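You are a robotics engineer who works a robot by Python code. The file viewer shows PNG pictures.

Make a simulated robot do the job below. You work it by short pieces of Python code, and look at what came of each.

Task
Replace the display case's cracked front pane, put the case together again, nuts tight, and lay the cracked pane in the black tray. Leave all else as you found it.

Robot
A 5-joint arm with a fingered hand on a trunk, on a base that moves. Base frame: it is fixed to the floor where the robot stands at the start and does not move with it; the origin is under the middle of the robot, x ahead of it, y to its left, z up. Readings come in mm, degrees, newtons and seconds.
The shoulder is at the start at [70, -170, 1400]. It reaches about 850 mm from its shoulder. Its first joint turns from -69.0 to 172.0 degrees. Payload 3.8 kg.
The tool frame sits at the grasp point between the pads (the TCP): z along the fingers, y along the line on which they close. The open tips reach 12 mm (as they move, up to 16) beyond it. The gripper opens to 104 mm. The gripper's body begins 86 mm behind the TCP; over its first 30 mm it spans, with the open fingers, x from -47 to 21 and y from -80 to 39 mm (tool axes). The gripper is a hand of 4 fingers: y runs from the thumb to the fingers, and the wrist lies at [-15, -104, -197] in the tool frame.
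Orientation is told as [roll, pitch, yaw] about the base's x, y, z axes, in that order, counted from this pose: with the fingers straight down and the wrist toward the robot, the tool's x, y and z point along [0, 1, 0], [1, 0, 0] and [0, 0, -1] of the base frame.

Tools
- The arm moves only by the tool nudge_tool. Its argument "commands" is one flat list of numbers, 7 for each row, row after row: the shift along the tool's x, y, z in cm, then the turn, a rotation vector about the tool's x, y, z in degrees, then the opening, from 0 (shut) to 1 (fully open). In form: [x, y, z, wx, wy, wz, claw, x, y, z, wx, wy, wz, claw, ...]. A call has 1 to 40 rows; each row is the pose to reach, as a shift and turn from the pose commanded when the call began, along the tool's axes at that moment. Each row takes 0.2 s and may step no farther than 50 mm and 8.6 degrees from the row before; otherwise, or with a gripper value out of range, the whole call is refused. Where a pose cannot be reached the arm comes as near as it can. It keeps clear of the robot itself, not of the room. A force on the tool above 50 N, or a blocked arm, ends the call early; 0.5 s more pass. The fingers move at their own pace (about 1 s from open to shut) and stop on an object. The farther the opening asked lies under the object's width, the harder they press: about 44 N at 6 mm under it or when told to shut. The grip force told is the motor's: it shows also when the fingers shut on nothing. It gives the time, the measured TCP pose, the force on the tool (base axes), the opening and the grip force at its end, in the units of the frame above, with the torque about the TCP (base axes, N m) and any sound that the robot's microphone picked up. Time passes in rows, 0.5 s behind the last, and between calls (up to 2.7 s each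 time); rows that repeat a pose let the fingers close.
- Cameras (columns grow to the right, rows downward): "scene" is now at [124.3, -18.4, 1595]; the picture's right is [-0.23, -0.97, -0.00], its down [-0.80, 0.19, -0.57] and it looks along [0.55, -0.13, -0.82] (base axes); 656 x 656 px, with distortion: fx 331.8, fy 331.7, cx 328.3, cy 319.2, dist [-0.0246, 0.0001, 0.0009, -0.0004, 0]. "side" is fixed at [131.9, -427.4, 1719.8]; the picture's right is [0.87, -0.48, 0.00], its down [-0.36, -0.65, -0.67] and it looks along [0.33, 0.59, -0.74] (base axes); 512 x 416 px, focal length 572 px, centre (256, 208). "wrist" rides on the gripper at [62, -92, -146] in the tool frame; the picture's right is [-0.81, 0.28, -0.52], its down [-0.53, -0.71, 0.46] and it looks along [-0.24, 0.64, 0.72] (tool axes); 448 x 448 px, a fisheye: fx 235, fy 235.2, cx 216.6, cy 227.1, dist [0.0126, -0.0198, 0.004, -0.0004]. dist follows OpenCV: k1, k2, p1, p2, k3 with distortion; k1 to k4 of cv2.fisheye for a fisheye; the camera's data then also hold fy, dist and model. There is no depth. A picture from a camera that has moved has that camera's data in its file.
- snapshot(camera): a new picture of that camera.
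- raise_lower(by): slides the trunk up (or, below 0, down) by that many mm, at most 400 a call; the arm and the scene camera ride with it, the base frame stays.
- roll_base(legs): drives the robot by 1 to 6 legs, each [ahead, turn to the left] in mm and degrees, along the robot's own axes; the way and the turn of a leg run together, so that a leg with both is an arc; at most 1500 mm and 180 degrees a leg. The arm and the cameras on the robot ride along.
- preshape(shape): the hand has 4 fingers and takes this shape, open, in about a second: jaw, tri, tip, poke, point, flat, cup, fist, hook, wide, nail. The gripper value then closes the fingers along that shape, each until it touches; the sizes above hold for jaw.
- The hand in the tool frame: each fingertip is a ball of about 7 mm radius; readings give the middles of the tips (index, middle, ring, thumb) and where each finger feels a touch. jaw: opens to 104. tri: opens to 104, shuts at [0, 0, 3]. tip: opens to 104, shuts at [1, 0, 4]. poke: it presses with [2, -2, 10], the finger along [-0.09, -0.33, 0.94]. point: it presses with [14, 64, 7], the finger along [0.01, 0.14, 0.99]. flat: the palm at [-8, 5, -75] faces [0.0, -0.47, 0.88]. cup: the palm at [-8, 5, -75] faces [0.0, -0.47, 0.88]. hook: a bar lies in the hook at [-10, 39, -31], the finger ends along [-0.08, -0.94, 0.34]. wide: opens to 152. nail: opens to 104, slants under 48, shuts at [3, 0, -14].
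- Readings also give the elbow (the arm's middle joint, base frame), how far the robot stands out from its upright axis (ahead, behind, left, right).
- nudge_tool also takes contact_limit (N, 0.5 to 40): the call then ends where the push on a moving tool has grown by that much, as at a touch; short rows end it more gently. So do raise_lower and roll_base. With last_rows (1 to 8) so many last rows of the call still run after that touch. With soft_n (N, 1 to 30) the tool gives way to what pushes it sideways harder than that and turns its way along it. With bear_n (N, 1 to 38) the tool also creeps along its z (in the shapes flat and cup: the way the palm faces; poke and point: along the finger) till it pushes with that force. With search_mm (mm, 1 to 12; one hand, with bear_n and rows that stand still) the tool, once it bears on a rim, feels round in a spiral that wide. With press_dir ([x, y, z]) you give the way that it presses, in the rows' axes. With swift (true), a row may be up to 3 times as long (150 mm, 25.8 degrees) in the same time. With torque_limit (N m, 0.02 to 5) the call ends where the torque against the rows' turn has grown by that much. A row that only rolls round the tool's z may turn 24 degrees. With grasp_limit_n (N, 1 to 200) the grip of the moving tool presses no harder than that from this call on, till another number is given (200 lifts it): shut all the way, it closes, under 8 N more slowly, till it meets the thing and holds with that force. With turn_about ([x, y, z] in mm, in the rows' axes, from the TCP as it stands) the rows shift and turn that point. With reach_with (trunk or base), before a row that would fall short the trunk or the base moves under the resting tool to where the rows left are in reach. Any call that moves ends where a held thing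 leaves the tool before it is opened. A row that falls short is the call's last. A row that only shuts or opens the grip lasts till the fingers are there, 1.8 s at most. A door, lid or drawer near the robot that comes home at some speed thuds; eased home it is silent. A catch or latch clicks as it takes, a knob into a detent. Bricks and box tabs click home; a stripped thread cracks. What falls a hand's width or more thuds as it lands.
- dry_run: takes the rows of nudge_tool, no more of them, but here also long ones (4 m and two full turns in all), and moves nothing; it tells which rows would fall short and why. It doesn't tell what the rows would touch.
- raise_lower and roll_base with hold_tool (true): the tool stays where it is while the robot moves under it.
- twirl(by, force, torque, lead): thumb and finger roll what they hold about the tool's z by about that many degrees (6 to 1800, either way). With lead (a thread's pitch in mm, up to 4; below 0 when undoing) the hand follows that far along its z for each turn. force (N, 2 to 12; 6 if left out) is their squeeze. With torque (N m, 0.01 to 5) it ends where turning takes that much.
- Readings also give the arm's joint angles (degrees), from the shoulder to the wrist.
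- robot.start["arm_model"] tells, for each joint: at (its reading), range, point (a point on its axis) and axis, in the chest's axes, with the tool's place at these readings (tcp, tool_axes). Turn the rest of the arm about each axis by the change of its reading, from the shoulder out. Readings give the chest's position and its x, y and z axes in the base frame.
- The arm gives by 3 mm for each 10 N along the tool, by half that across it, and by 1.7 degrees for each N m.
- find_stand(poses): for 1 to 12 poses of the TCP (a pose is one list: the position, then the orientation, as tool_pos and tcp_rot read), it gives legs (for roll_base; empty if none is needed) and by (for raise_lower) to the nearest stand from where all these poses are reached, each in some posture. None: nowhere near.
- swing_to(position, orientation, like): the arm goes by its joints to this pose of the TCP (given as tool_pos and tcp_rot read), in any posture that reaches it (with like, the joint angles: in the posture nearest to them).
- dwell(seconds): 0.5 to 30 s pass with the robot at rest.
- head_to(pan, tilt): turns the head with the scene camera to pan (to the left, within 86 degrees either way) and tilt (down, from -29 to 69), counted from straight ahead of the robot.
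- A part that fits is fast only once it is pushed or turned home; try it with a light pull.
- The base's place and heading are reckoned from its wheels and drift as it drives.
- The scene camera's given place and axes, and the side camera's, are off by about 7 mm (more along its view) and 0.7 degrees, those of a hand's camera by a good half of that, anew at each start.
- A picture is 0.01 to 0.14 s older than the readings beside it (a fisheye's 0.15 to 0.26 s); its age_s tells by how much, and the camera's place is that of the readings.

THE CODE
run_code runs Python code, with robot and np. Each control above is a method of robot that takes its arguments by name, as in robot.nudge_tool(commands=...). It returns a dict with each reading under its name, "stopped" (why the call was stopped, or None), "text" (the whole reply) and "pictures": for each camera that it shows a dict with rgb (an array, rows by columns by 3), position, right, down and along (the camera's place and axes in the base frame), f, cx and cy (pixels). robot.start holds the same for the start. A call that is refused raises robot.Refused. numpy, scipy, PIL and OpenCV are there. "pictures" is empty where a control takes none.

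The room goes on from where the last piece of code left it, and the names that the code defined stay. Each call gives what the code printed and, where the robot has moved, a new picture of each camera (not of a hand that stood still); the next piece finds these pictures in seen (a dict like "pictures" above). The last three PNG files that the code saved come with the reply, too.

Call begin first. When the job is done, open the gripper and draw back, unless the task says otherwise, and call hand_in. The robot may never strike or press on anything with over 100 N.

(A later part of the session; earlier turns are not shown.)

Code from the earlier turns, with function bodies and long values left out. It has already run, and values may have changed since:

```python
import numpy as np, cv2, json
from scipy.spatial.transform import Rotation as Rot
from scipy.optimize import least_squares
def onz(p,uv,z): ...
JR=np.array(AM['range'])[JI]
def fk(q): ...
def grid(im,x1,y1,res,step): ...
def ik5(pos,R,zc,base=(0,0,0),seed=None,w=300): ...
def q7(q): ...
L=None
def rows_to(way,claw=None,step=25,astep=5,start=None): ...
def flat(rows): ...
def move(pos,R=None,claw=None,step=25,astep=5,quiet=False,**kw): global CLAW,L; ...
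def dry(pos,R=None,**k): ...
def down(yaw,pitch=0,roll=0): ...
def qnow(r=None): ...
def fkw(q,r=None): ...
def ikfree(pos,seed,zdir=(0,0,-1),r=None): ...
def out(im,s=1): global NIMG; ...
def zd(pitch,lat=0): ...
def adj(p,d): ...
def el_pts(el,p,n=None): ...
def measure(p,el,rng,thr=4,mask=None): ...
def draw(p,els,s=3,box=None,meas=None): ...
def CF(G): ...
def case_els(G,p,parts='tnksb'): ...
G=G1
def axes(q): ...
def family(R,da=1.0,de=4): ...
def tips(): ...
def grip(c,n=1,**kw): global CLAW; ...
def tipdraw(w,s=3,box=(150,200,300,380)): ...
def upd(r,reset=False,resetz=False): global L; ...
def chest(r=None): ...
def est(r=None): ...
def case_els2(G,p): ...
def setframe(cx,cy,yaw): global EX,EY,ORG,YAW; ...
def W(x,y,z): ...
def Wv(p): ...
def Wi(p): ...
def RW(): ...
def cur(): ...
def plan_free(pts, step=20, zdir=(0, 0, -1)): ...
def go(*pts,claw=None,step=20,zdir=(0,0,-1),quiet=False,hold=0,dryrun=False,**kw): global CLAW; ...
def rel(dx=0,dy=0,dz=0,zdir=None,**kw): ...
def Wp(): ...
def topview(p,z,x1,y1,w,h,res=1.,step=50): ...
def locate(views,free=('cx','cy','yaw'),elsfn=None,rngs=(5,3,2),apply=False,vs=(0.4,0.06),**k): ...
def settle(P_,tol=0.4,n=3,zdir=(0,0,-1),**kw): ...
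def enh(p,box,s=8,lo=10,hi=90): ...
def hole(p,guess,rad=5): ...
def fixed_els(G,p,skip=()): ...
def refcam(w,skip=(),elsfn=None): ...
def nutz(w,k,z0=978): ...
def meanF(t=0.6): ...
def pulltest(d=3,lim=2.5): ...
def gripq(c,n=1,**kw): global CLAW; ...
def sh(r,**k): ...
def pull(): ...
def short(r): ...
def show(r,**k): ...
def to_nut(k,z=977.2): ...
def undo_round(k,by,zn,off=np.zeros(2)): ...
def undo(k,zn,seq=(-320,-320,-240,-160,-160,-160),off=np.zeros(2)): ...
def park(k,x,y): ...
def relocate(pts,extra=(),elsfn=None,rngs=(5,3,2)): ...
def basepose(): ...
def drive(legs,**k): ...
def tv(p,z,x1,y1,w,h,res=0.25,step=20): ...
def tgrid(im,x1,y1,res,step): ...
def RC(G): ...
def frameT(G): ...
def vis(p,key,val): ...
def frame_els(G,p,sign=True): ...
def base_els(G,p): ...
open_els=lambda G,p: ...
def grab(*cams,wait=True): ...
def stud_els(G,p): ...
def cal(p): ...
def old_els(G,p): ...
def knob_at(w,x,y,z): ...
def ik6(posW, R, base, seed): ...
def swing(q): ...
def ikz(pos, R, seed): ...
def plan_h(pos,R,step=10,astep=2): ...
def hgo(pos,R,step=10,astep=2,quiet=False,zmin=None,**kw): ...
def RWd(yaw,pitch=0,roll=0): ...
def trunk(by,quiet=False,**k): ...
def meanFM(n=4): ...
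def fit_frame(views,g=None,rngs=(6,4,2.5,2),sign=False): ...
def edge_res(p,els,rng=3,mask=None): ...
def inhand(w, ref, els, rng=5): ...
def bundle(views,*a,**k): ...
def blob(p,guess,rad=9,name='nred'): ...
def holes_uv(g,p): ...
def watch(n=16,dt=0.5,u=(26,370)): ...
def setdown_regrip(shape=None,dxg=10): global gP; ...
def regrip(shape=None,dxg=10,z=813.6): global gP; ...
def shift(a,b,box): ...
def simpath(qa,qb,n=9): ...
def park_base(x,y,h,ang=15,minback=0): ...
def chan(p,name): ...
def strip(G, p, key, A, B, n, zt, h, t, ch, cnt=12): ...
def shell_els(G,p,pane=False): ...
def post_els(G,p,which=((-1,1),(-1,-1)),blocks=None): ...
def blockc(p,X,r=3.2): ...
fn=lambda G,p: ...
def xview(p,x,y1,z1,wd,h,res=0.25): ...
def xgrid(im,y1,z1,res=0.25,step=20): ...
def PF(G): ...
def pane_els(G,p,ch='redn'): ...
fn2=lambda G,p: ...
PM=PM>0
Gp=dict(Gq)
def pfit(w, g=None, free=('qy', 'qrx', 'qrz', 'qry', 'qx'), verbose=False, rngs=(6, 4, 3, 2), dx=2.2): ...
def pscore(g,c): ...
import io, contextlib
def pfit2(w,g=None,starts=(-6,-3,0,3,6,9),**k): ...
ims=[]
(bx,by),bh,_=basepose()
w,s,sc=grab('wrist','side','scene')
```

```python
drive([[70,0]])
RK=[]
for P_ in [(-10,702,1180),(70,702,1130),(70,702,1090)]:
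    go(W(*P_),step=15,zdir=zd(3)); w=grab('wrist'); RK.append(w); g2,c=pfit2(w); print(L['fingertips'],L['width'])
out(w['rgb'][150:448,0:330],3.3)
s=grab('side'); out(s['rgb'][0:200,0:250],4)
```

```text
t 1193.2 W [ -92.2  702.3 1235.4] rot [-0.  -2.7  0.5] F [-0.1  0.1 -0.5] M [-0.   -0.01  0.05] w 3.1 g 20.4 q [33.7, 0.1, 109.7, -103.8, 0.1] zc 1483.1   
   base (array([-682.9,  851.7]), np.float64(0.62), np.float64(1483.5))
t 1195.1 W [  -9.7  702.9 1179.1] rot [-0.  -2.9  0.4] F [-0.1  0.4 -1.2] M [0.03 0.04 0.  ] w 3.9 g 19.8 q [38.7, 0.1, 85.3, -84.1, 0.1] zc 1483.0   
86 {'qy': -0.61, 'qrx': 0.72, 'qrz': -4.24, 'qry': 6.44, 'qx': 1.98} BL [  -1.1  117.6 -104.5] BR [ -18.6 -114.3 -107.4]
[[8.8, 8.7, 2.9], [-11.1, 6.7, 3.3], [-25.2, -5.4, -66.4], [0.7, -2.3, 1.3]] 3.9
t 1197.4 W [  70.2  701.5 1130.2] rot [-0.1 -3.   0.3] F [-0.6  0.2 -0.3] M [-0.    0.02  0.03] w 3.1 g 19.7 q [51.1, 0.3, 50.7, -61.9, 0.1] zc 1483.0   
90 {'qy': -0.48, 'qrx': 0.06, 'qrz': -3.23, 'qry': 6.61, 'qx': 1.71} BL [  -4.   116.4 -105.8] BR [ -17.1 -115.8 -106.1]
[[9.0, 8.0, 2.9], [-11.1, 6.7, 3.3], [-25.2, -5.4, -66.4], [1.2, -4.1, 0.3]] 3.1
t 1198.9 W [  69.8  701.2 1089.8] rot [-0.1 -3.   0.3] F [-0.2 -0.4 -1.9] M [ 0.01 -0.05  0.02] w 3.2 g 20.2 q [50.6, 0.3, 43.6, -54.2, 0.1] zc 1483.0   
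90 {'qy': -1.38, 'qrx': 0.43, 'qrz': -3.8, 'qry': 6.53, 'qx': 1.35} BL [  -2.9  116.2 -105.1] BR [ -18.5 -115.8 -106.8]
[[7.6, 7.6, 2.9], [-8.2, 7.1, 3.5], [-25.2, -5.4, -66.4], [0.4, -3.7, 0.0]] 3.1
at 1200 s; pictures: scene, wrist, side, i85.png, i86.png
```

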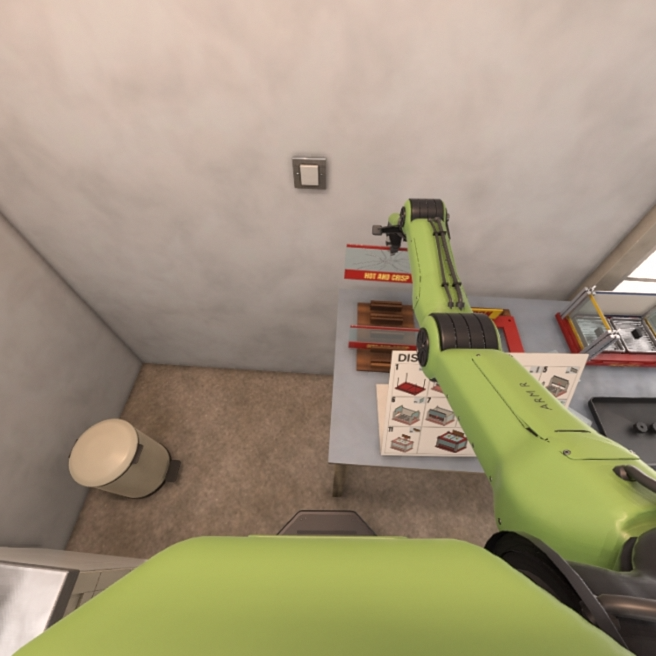

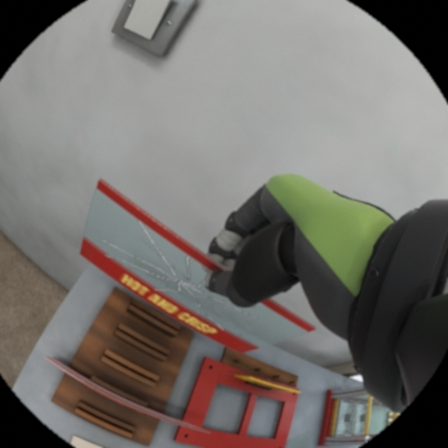

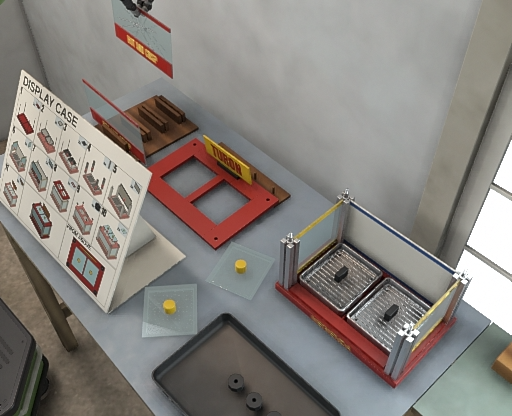

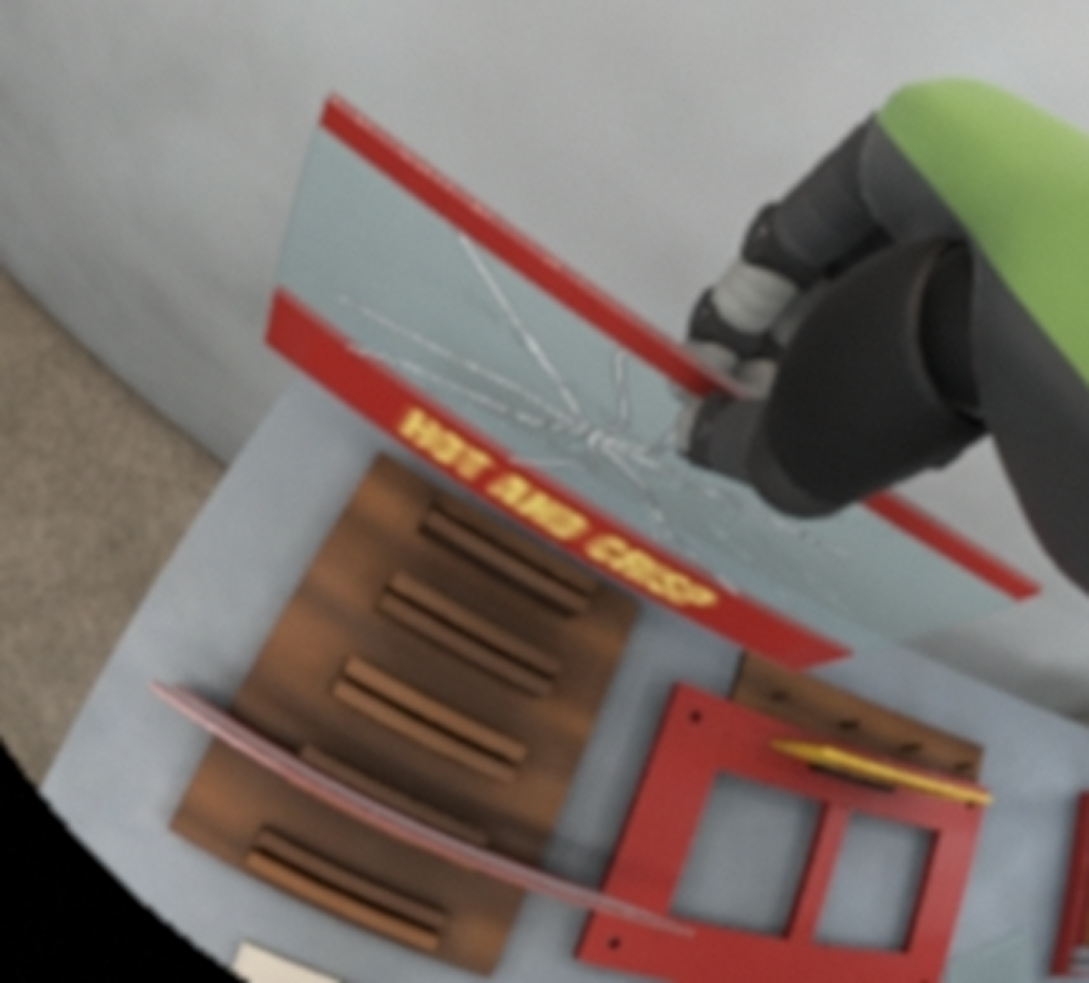

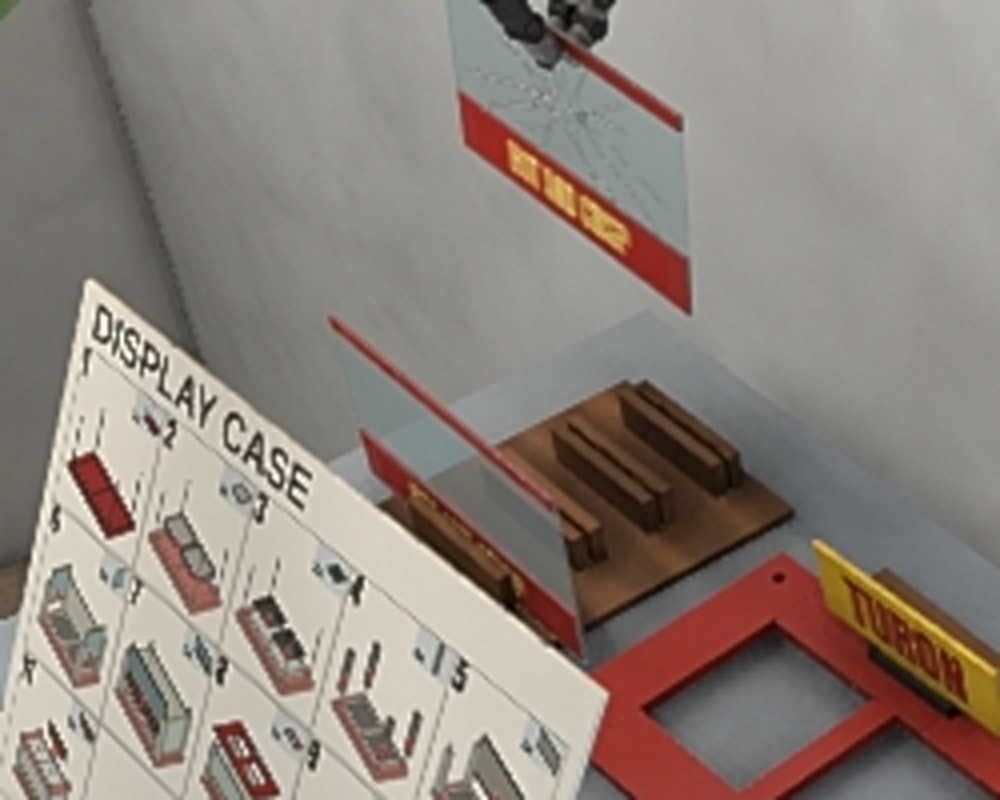

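```python
def rack_els(G,p,ks=(0,2,3,4),plate=True):
    C=CF(G); c,s_=np.cos(np.radians(G['ryaw'])),np.sin(np.radians(G['ryaw']))
    P=lambda u,v,z: C(G['rx']+c*u-s_*v,G['ry']+s_*u+c*v,z)
    E=[]
    if plate:
        a,b,z=G['ra'],G['rb'],G['rz0']; I=P(0,0,z); cw=Wi(p['position'])
        for sg in (1,-1):
            zz=z if (sg*(G['ry']+sg*b-cw[1])>0) else 801.5
            E.append(('seg',P(-a+8,sg*b,zz),P(a-8,sg*b,zz),I,'redn',20))
            zz=z if (sg*(G['rx']+sg*a-cw[0])>0) else 801.5
            E.append(('seg',P(sg*a,-b+8,zz),P(sg*a,b-8,zz),I,'redn',14))
    return E
G.update(rx=-8,ry=700,ryaw=-1.7,ra=130,rb=90,rz0=809)
ims=[tv(cal(v),835,160,840,280,320,0.4) for v in RK[1:]]
out(np.hstack(ims))
out(enh(tv(cal(RK[2]),835,110,780,150,140,0.15,10)) if 'enh' in globals() else None)
```

```text
Traceback (most recent call last):
  File "code102", line 17, in <module>
    out(enh(tv(cal(RK[2]),835,110,780,150,140,0.15,10)) if 'enh' in globals() else None)
        ~~~^^^^^^^^^^^^^^^^^^^^^^^^^^^^^^^^^^^^^^^^^^^^
TypeError: enh() missing 1 required positional argument: 'box'
at 1200 s; pictures: i87.png
```

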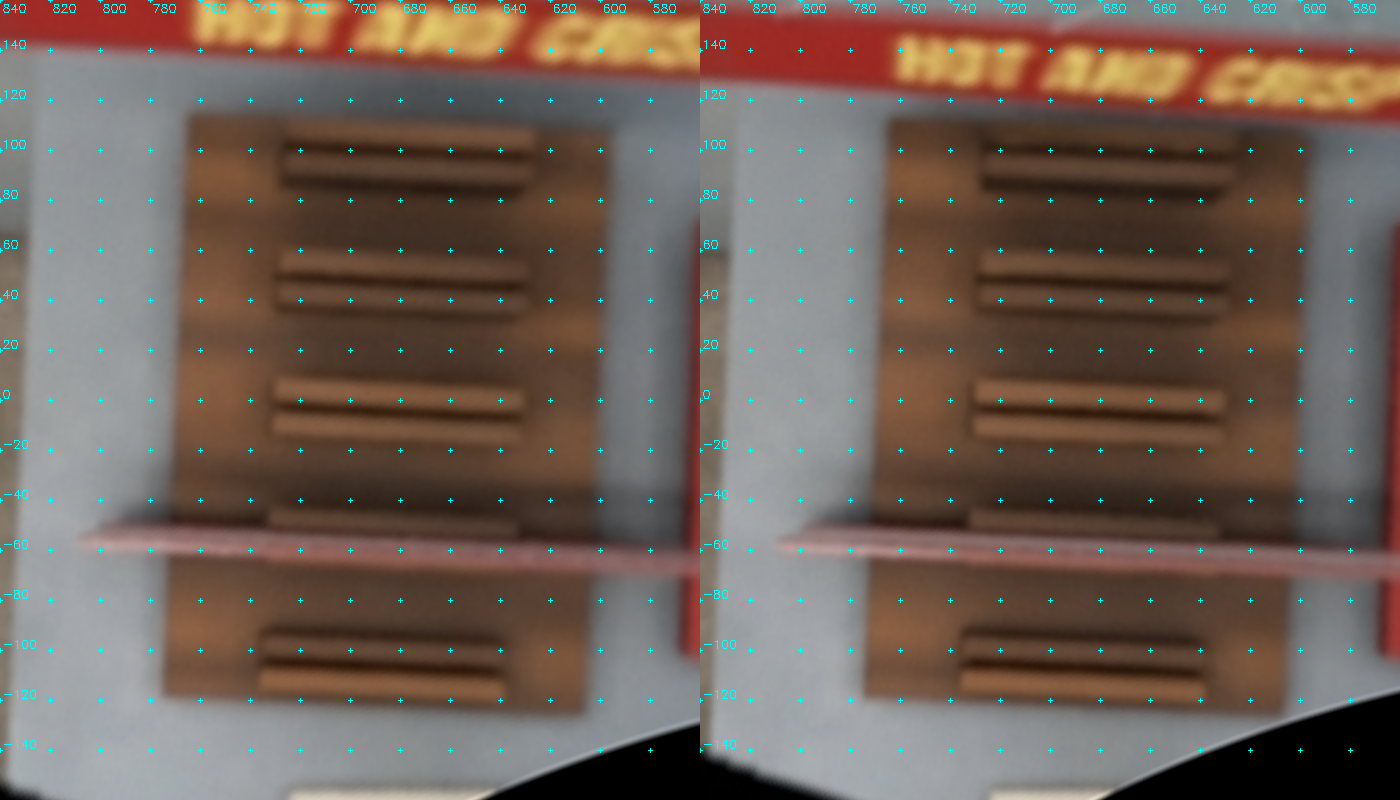

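```python
def RP(G):
    C=CF(G); c,s_=np.cos(np.radians(G['ryaw'])),np.sin(np.radians(G['ryaw']))
    return lambda u,v,z: C(G['rx']+c*u-s_*v,G['ry']+s_*u+c*v,z)
def rack_els(G,p,ks=(0,2,3,4),plate=True):
    P=RP(G); E=[]; cw=Wi(p['position'])
    for k in ks:
        u=(k-2)*G['rp']
        for sg in (1,-1):
            E.append(('seg',P(u+sg*G['rg'],-42,G['rz']),P(u+sg*G['rg'],42,G['rz']),P(u+sg*10,0,G['rz']),'lum',14))
    if plate:
        a,b,z=G['ra'],G['rb'],G['rz0']; I=P(0,0,z)
        for sg in (1,-1):
            zz=z if (sg*(G['ry']+sg*b-cw[1])>0) else 801.5
            E.append(('seg',P(-a+8,sg*b,zz),P(a-8,sg*b,zz),I,'redn',20))
            zz=z if (sg*(G['rx']+sg*a-cw[0])>0) else 801.5
            E.append(('seg',P(sg*a,-b+8,zz),P(sg*a,b-8,zz),I,'redn',14))
    return E
G.update(rx=-6.5,ry=681,ryaw=-2.5,ra=130,rb=92,rz0=808,rz=835,rp=52,rg=2.7)
for v in RK: v['mask']=PM
Gr,_,_,cs=bundle(RK[1:],G,['rx','ry','ryaw','ra','rb','rz','rp','rg'],rack_els,rngs=(4,2,1.5),vs=(0.3,0.05))
out(draw(cs[1],rack_els(Gr,cs[1]),5,(30,270,230,448)))
(bx,by),bh,zc=basepose()
for zc_ in (1483,1440,1400):
  for X,Z in [(45,950),(45,915),(-7,915)]:
    R=Rot.from_euler('y',-6.5,degrees=True).as_matrix()@down(0)
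    q,e,ea=ik5([X-bx,-154.4,Z],R,zc_); p_,R_,pts=fk(q); E_=pts[2]+[bx,0,zc_]; W_=pts[3]+[bx,0,zc_]
    a=(W_-E_)[[0,2]]; a/=np.linalg.norm(a); d=np.array([-203,1069])-E_[[0,2]]
    print(zc_,X,Z,q.round(1),round(e,1),round(ea,1),'elbow',E_.round(),'wrist',W_.round(),'board dist',round(a[0]*d[1]-a[1]*d[0]))
```

```text
{'rx': '-3.76±0.46', 'ry': '680.66±0.41', 'ryaw': '-2.48±0.13', 'ra': '123.49±0.30', 'rb': '89.25±0.20', 'rz': '825.84±3.98', 'rp': '52.67±0.50', 'rg': '2.81±0.12'}
n,med [(175, 0.21), (165, 0.16)]
1483 45 950 [ 51.6   0.   10.9 -18.5   0. ] 9.4 0.5 elbow [-328. -169. 1295.] wrist [ -90. -169. 1138.] board dist -120
1483 45 915 [ 48.8   0.   10.9 -15.    0.1] 28.4 1.3 elbow [-338. -169. 1282.] wrist [-108. -170. 1113.] board dist -92
1483 -7 915 [ 36.3   0.   33.  -25.8   0. ] 0.0 0.0 elbow [-388. -169. 1227.] wrist [-133. -169. 1099.] board dist -58
1440 45 950 [ 44.6   0.   33.9 -35.1   0. ] 0.0 0.0 elbow [-353. -169. 1219.] wrist [ -81. -169. 1134.] board dist -99
1440 45 915 [ 52.2   0.   10.9 -19.4   0. ] 5.3 0.3 elbow [-326. -169. 1256.] wrist [ -86. -169. 1101.] board dist -90
1440 -7 915 [ 31.5   0.   50.9 -38.9   0. ] 0.0 0.0 elbow [-410. -169. 1166.] wrist [-133. -169. 1099.] board dist -46
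1400 45 950 [ 41.8   0.   47.5 -45.9   0. ] 0.0 0.0 elbow [-364. -169. 1167.] wrist [ -81. -169. 1134.] board dist -79
1400 45 915 [ 44.1   0.   36.1 -36.7   0. ] 0.0 0.0 elbow [-355. -169. 1177.] wrist [ -81. -169. 1099.] board dist -62
1400 -7 915 [ 30.    0.   61.6 -48.1   0. ] 0.0 0.0 elbow [-417. -169. 1121.] wrist [-133. -169. 1099.] board dist -35
at 1200 s; pictures: i88.png
```

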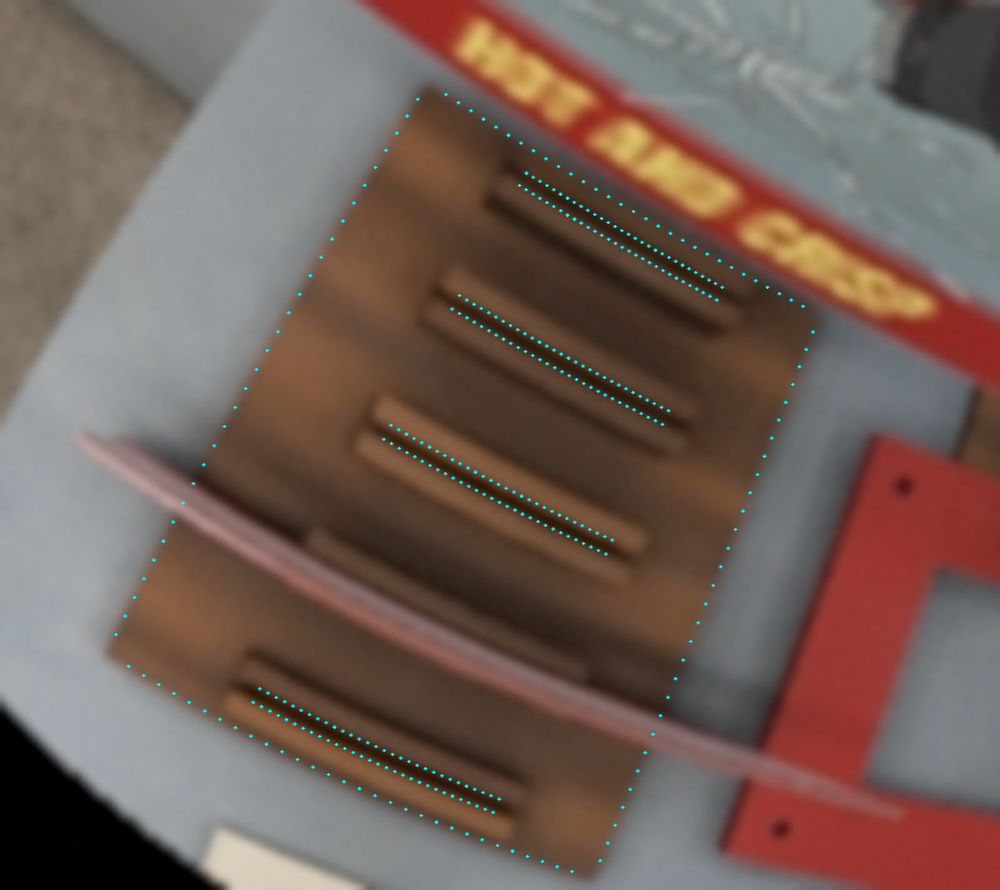

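```python
G.update(rx=-6,ry=680.7,ryaw=-2.5,rz=835,rp=52,rg=2.7,rb=89.3)
fr=lambda G,p: rack_els(G,p,plate=False)
Gr,_,_,cs=bundle(RK[1:],G,['rx','ryaw','rp','rg'],fr,rngs=(3,2,1.5),vs=(0.3,0.05))
for k in ('rx','ryaw','rp','rg'): G[k]=Gr[k]
sc=grab('scene'); c=cal(sc)
out(sc['rgb'][440:560,260:400],7)
for uv in [(333,496),(343,496)]: print('leg foot',Wi(onz(c,np.array(uv,float),0)))
for z in (100,200,300):
    print(z,[Wi(onz(c,np.array(uv,float),z)).round() for uv in [(300,511),(354,511)]])
print(basepose())
```

```text
{'rx': '-4.48±0.37', 'ryaw': '-2.62±0.26', 'rp': '51.55±0.08', 'rg': '2.75±0.12'}
n,med [(112, 0.25), (112, 0.23)]
leg foot [-356.89  824.56    0.  ]
leg foot [-356.07  779.42    0.  ]
100 [array([-428.,  963.,  100.]), array([-423.,  738.,  100.])]
200 [array([-436.,  956.,  200.]), array([-432.,  746.,  200.])]
300 [array([-444.,  949.,  300.]), array([-440.,  753.,  300.])]
(array([-682.8,  851.1]), np.float64(0.62), np.float64(1483.0))
at 1200 s; pictures: scene, wrist, side, i89.png
```

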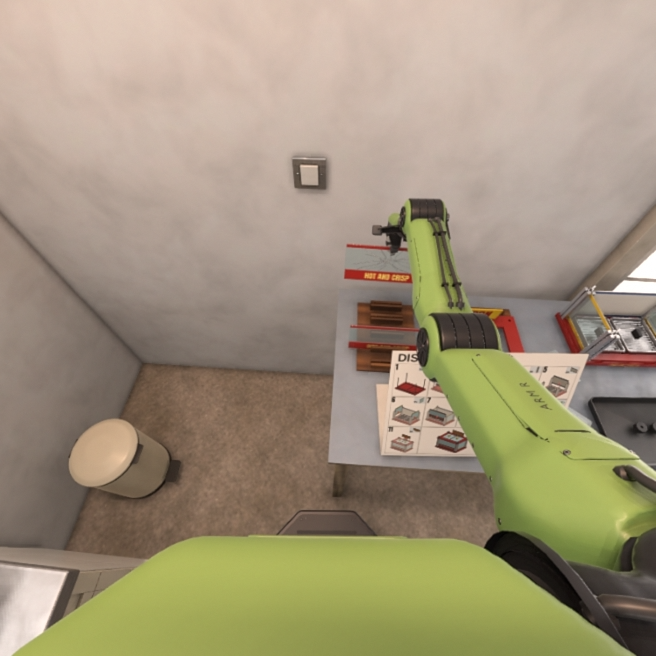

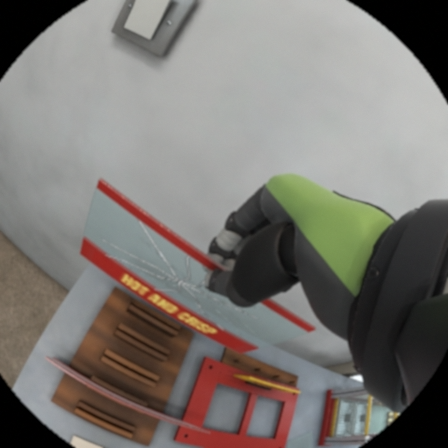

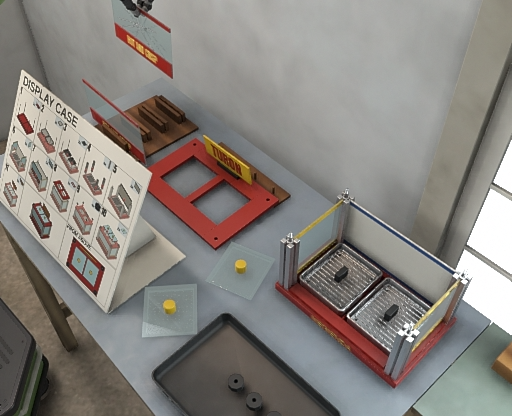

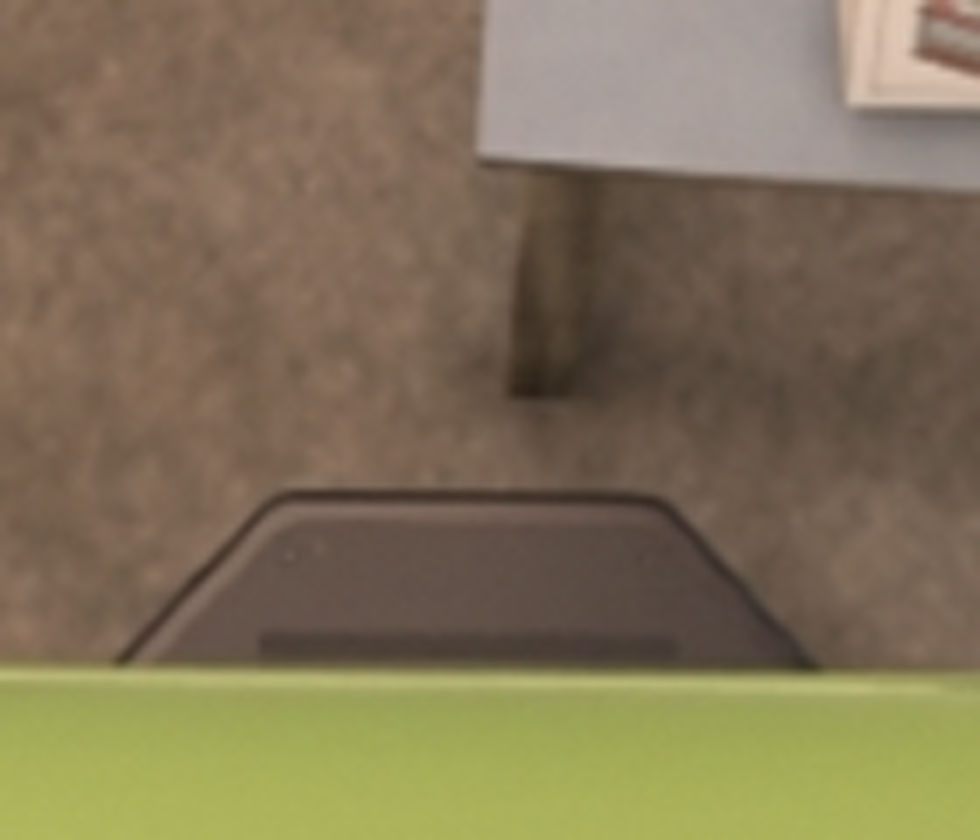

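```python
def q_silent(f,*a,**k):
    with contextlib.redirect_stdout(io.StringIO()): return f(*a,**k)
IH=None
def inhand(w=None,quiet=False,starts=None):
    global IH
    w=w or grab('wrist')
    best=None
    base=dict(IH['g']) if IH else dict(Gp)
    st=starts or [(base['qry'],base['qrz']),(6,-2),(6,-6),(6,2),(0,0),(3,0),(10,-2),(-4,0)]
    for a,b in st:
        g0=dict(base); g0.update(qry=a,qrz=b)
        g2,c=q_silent(pfit,w,g0); n=pscore(g2,c)
        if best is None or n>best[0]: best=(n,g2,c)
        if n>=86: break
    n,g,c=best
    A=RWd(0).T@RW(); R=A@Rot.from_euler('xyz',[g['qrx'],g['qry'],g['qrz']],degrees=True).as_matrix(); o=A@np.array([g['qx'],g['qy'],0])
    IH=dict(g=g,c=c,R=R,o=o,w=w,n=n)
    if not quiet: print('  inhand n',n,{k:round(float(g[k]),2) for k in ('qx','qy','qrx','qry','qrz')},'w',L['width'],L['grasp_force'])
    return IH
def pane_in(pt,Rt):
    g=IH['g']; R=Rt@IH['R']; B=pt+Rt@IH['o']+R@np.array([0,0,-g['qH']-g['q0']])
    Rw=RW().T@R; ey=Rw[:,1]
    return Wi(B),np.degrees(np.arctan2(-ey[0],ey[1])),np.degrees(np.arcsin(-Rw[2,0])),np.degrees(np.arcsin(ey[2]))   # bottom centre, yaw, pitch, roll
def pane_now():
    B,y,p,r=pane_in(*est()); print('  pane bottom',B.round(1),'yaw %.2f pitch %.2f roll %.2f'%(y,p,r)); return B,y,p,r
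def pgo(B,yaw,pitch=0,roll=None,step=10,wy=1,wr=0.0,dry=False,quiet=True,**kw):
    pe,Re=est(); q0=qnow(); p0,Rc,_=fkw(q0); off=p0-pe; dR=Rc@Re.T
    B0,y0,pi0,r0=pane_in(pe,Re); B=np.array(B,float)
    n=max(1,int(np.ceil(np.linalg.norm(B-B0)/step-1e-6)),int(np.ceil(max(abs(yaw-y0),abs(pitch-pi0))/2)))
    way=[]; q=q0
    for i in range(1,n+1):
        t=i/n; Bi=B0+(B-B0)*t; yi=y0+(yaw-y0)*t; pi=pi0+(pitch-pi0)*t; ri=r0 if roll is None else r0+(roll-r0)*t
        def f(v):
            p_,R_,_=fkw(v); b,y,p,r=pane_in(p_-off,dR.T@R_)
            return np.r_[(b-Bi)*[1,wy,1],2*(y-yi),2*(p-pi),wr*(r-ri)]
        o=least_squares(f,q,bounds=(JR[:,0]-1,JR[:,1]+1)); q=o.x
        if np.abs(o.fun[[0,2]]).max()>1: raise Exception(f'no ik {Bi} {o.fun} {q}')
        way.append(fkw(q)[:2])
    if dry: return q,pane_in(way[-1][0]-off,dR.T@way[-1][1])
    return show(robot.nudge_tool(commands=flat(rows_to(way,step=45,astep=8,start=(p0,Rc))),**kw),quiet=quiet)
drive([[30,0]])
trunk(-25)
w=grab('wrist'); inhand(w); pane_now()
Gr,_,_,cs=bundle([w],G,['rx','ryaw'],fr,rngs=(3,2,1.5),vs=(0.02,0.005))
for k in ('rx','ryaw'): G[k]=Gr[k]
def slot(k,y,z): 
    a=np.radians(G['ryaw']); u=(k-3)*G['rp']; v=(y-G['ry']-np.sin(a)*u)/np.cos(a); return Wi(RP(G)(u,v,z))
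print(slot(4,700,860)); print(pgo(slot(4,700,860),G['ryaw'],0,dry=True)); print(pgo(slot(4,700,807),G['ryaw'],0,dry=True))
```

```text
t 1201.7 W [ 101.6  701.8 1088.4] rot [-0.1 -2.9  0.3] F [ 0.6 -0.4 -0.6] M [ 0.    0.05 -0.05] w 2.9 g 20.1 q [50.4, 0.3, 43.9, -54.4, 0.1] zc 1482.5   
   base (array([-649.9,  851.2]), np.float64(0.64), np.float64(1482.9))
t 1202.6 W [  99.4  701.6 1067. ] rot [-0.1 -3.2  0.4] F [ 0.2 -0.1 -0.4] M [-0.01 -0.02  0.02] w 4.0 g 20.1 q [50.6, 0.3, 43.2, -53.7, 0.1] zc 1462.0   
  inhand n 90 {'qx': 1.23, 'qy': -0.1, 'qrx': 0.12, 'qry': 6.39, 'qrz': -4.73} w 4.3 19.9
  pane bottom [ 93.9 702.  959.9] yaw -4.39 pitch 3.44 roll 0.24
{'rx': '-5.60±0.17', 'ryaw': '-2.81±0.37'}
n,med [(101, 0.35)]
[ 46.96 700.   860.  ]
(array([ 35.46,   0.15,  50.1 , -42.19,  -1.82]), (array([ 46.96, 700.  , 860.  ]), np.float64(-2.814472239175326), np.float64(-2.5301284919349084e-15), np.float64(-0.7186597073192463)))
(array([ 41.59,   0.14,  27.33, -25.55,  -1.82]), (array([ 46.96, 700.  , 807.  ]), np.float64(-2.8144722391754033), np.float64(-2.9574953669028915e-13), np.float64(-0.706036697509471)))
at 1203 s; pictures: scene, wrist, side
```

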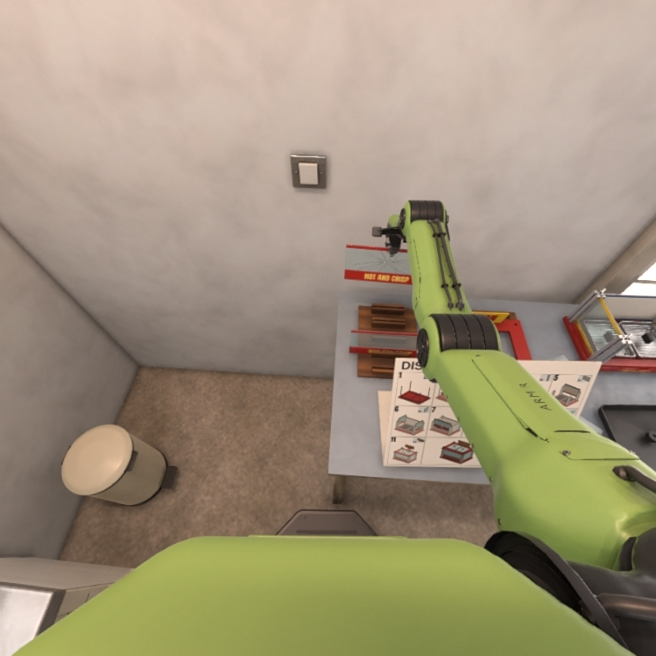

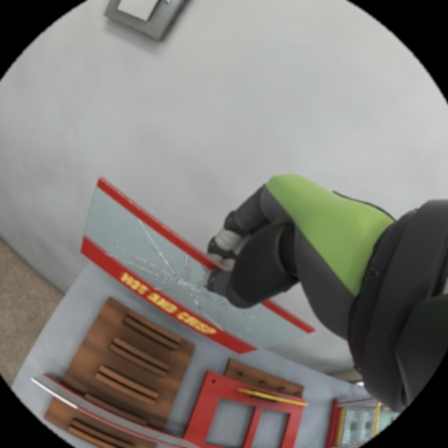

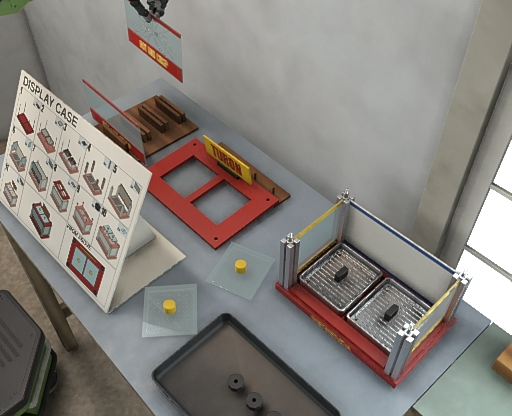

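```python
pgo(slot(4,698,930),G['ryaw'],0,step=15)
wa=grab('wrist'); inhand(wa); pane_now()
pgo(slot(4,698,862),G['ryaw'],0,step=10,contact_limit=3,quiet=False)
w,s,sc=grab('wrist','side','scene'); inhand(w); pane_now()
c=cal(w)
out(draw(c,rack_els(G,c,plate=False),4,(20,200,300,448)))
out(s['rgb'][0:200,0:250],4); out(sc['rgb'][220:420,310:510],5)
```

```text
inhand n 87 {'qx': 0.9, 'qy': 1.24, 'qrx': 0.22, 'qry': 6.49, 'qrz': -13.84} w 2.8 20.1
  pane bottom [ 45.6 701.7 929.7] yaw -12.05 pitch 0.04 roll 0.35
t 1208.2 W [ 47.2 708.2 967.3] rot [-8.5 -4.9 11.9] F [-0.2 -0.5 -0.5] M [-0.02 -0.03 -0.01] w 3.2 g 19.6 q [36.9, -0.9, 48.4, -42.7, -13.5] zc 1462.4   
  inhand n 88 {'qx': 0.77, 'qy': 0.62, 'qrx': 3.51, 'qry': 8.62, 'qrz': -3.18} w 3.2 20.1
  pane bottom [ 42.6 699.8 861.1] yaw 7.78 pitch 3.34 roll -4.55
at 1209 s; pictures: scene, wrist, side, i90.png, i91.png, i92.png
```

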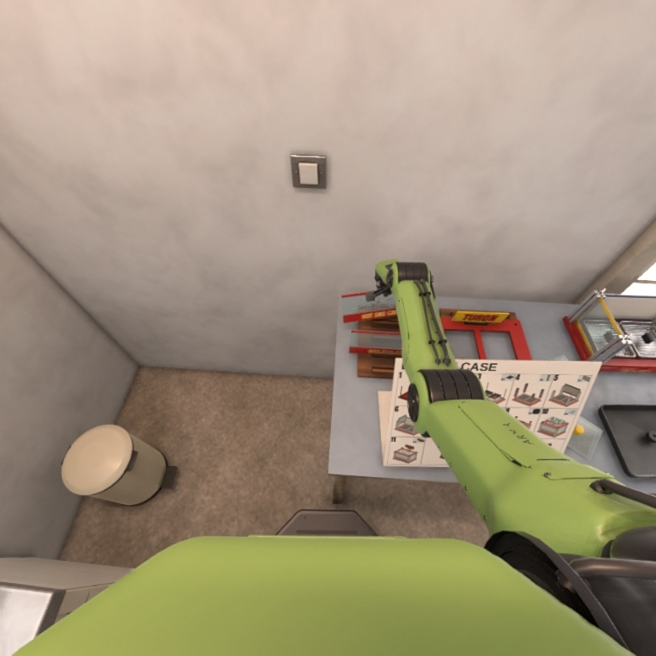

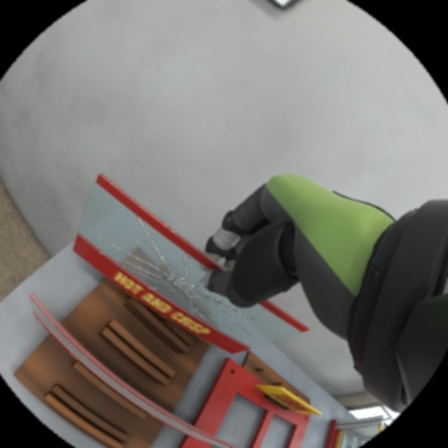

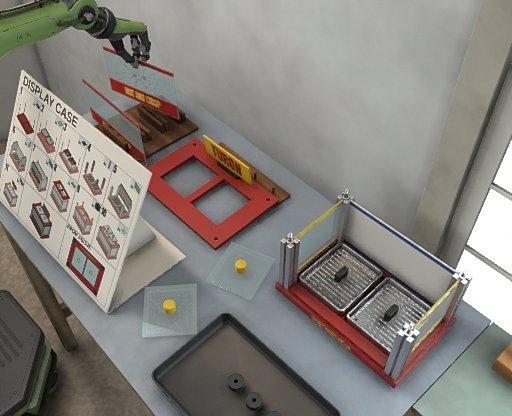

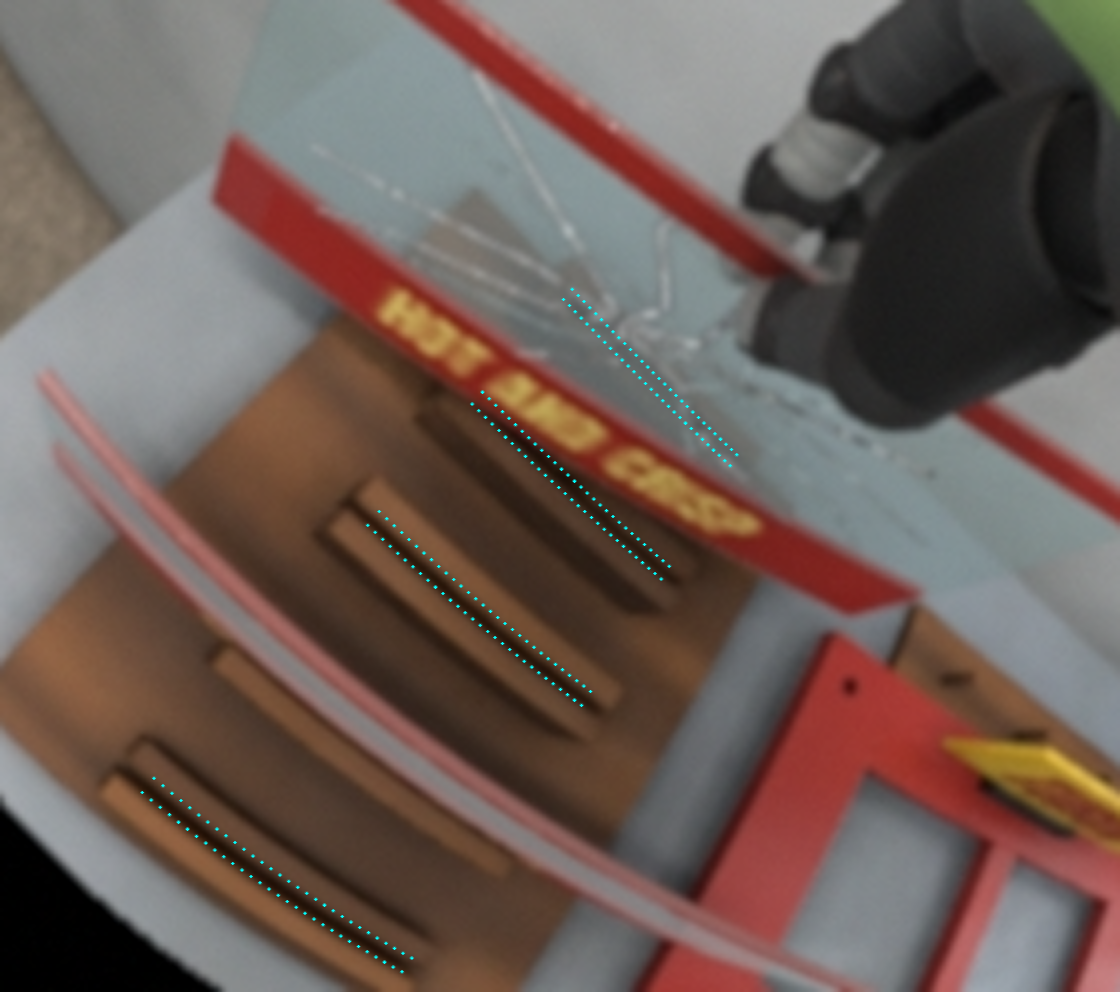

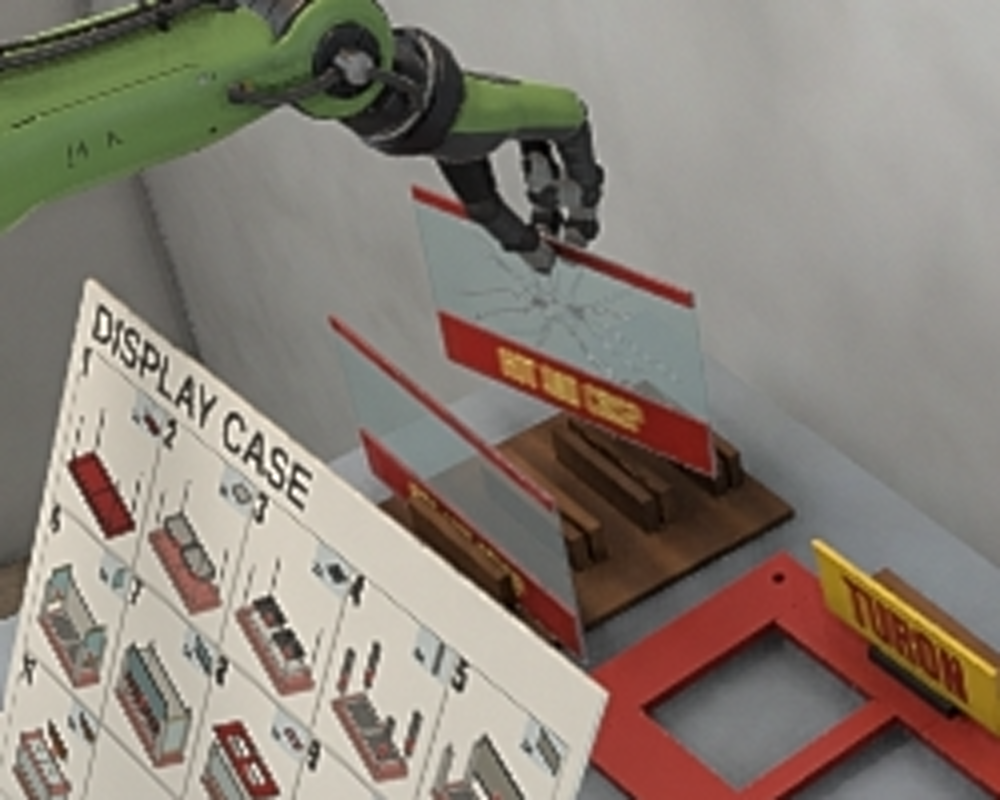

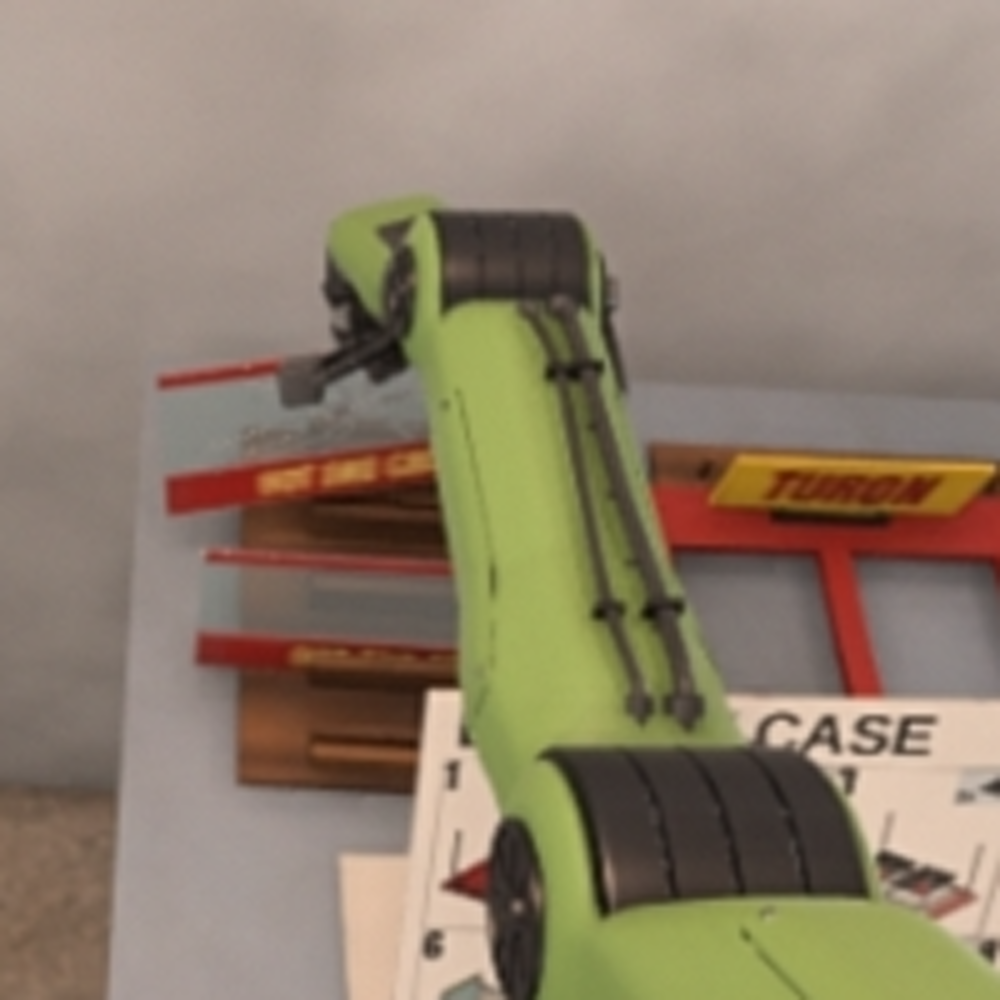

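```python
print(L['fingertips'])
for z in (858,850):
    pgo(slot(4,698,z),G['ryaw'],0,step=10)
    w=grab('wrist'); inhand(w); pane_now(); print(L['fingertips'], qnow())
s=grab('side')
c=cal(w)
out(draw(c,rack_els(G,c,plate=False),4,(20,200,300,448)))
out(s['rgb'][0:200,0:250],4)
```

```text
[[9.3, 7.7, 2.8], [-9.8, 7.6, 2.1], [-25.2, -5.4, -66.4], [1.1, -3.6, 1.5]]
  inhand n 90 {'qx': 1.01, 'qy': 0.24, 'qrx': 4.12, 'qry': 8.85, 'qrz': -3.18} w 4.3 19.7
  pane bottom [ 46.4 699.  858. ] yaw -2.69 pitch 0.40 roll 3.44
[[8.3, 7.9, 3.2], [-9.8, 7.6, 2.1], [-25.2, -5.4, -66.4], [1.1, -3.6, 1.5]] [ 34.1   0.9  51.2 -40.   -0.5]
  inhand n 90 {'qx': 0.99, 'qy': -0.02, 'qrx': 3.82, 'qry': 8.66, 'qrz': -3.7} w 4.0 20.4
  pane bottom [ 46.8 697.  850.8] yaw -3.24 pitch -0.20 roll 3.20
[[8.3, 7.9, 3.2], [-9.8, 7.6, 2.1], [-25.2, -5.4, -66.4], [0.4, -4.1, 1.7]] [ 34.    1.   49.6 -37.8  -0.5]
at 1212 s; pictures: scene, wrist, side, i93.png, i94.png
```

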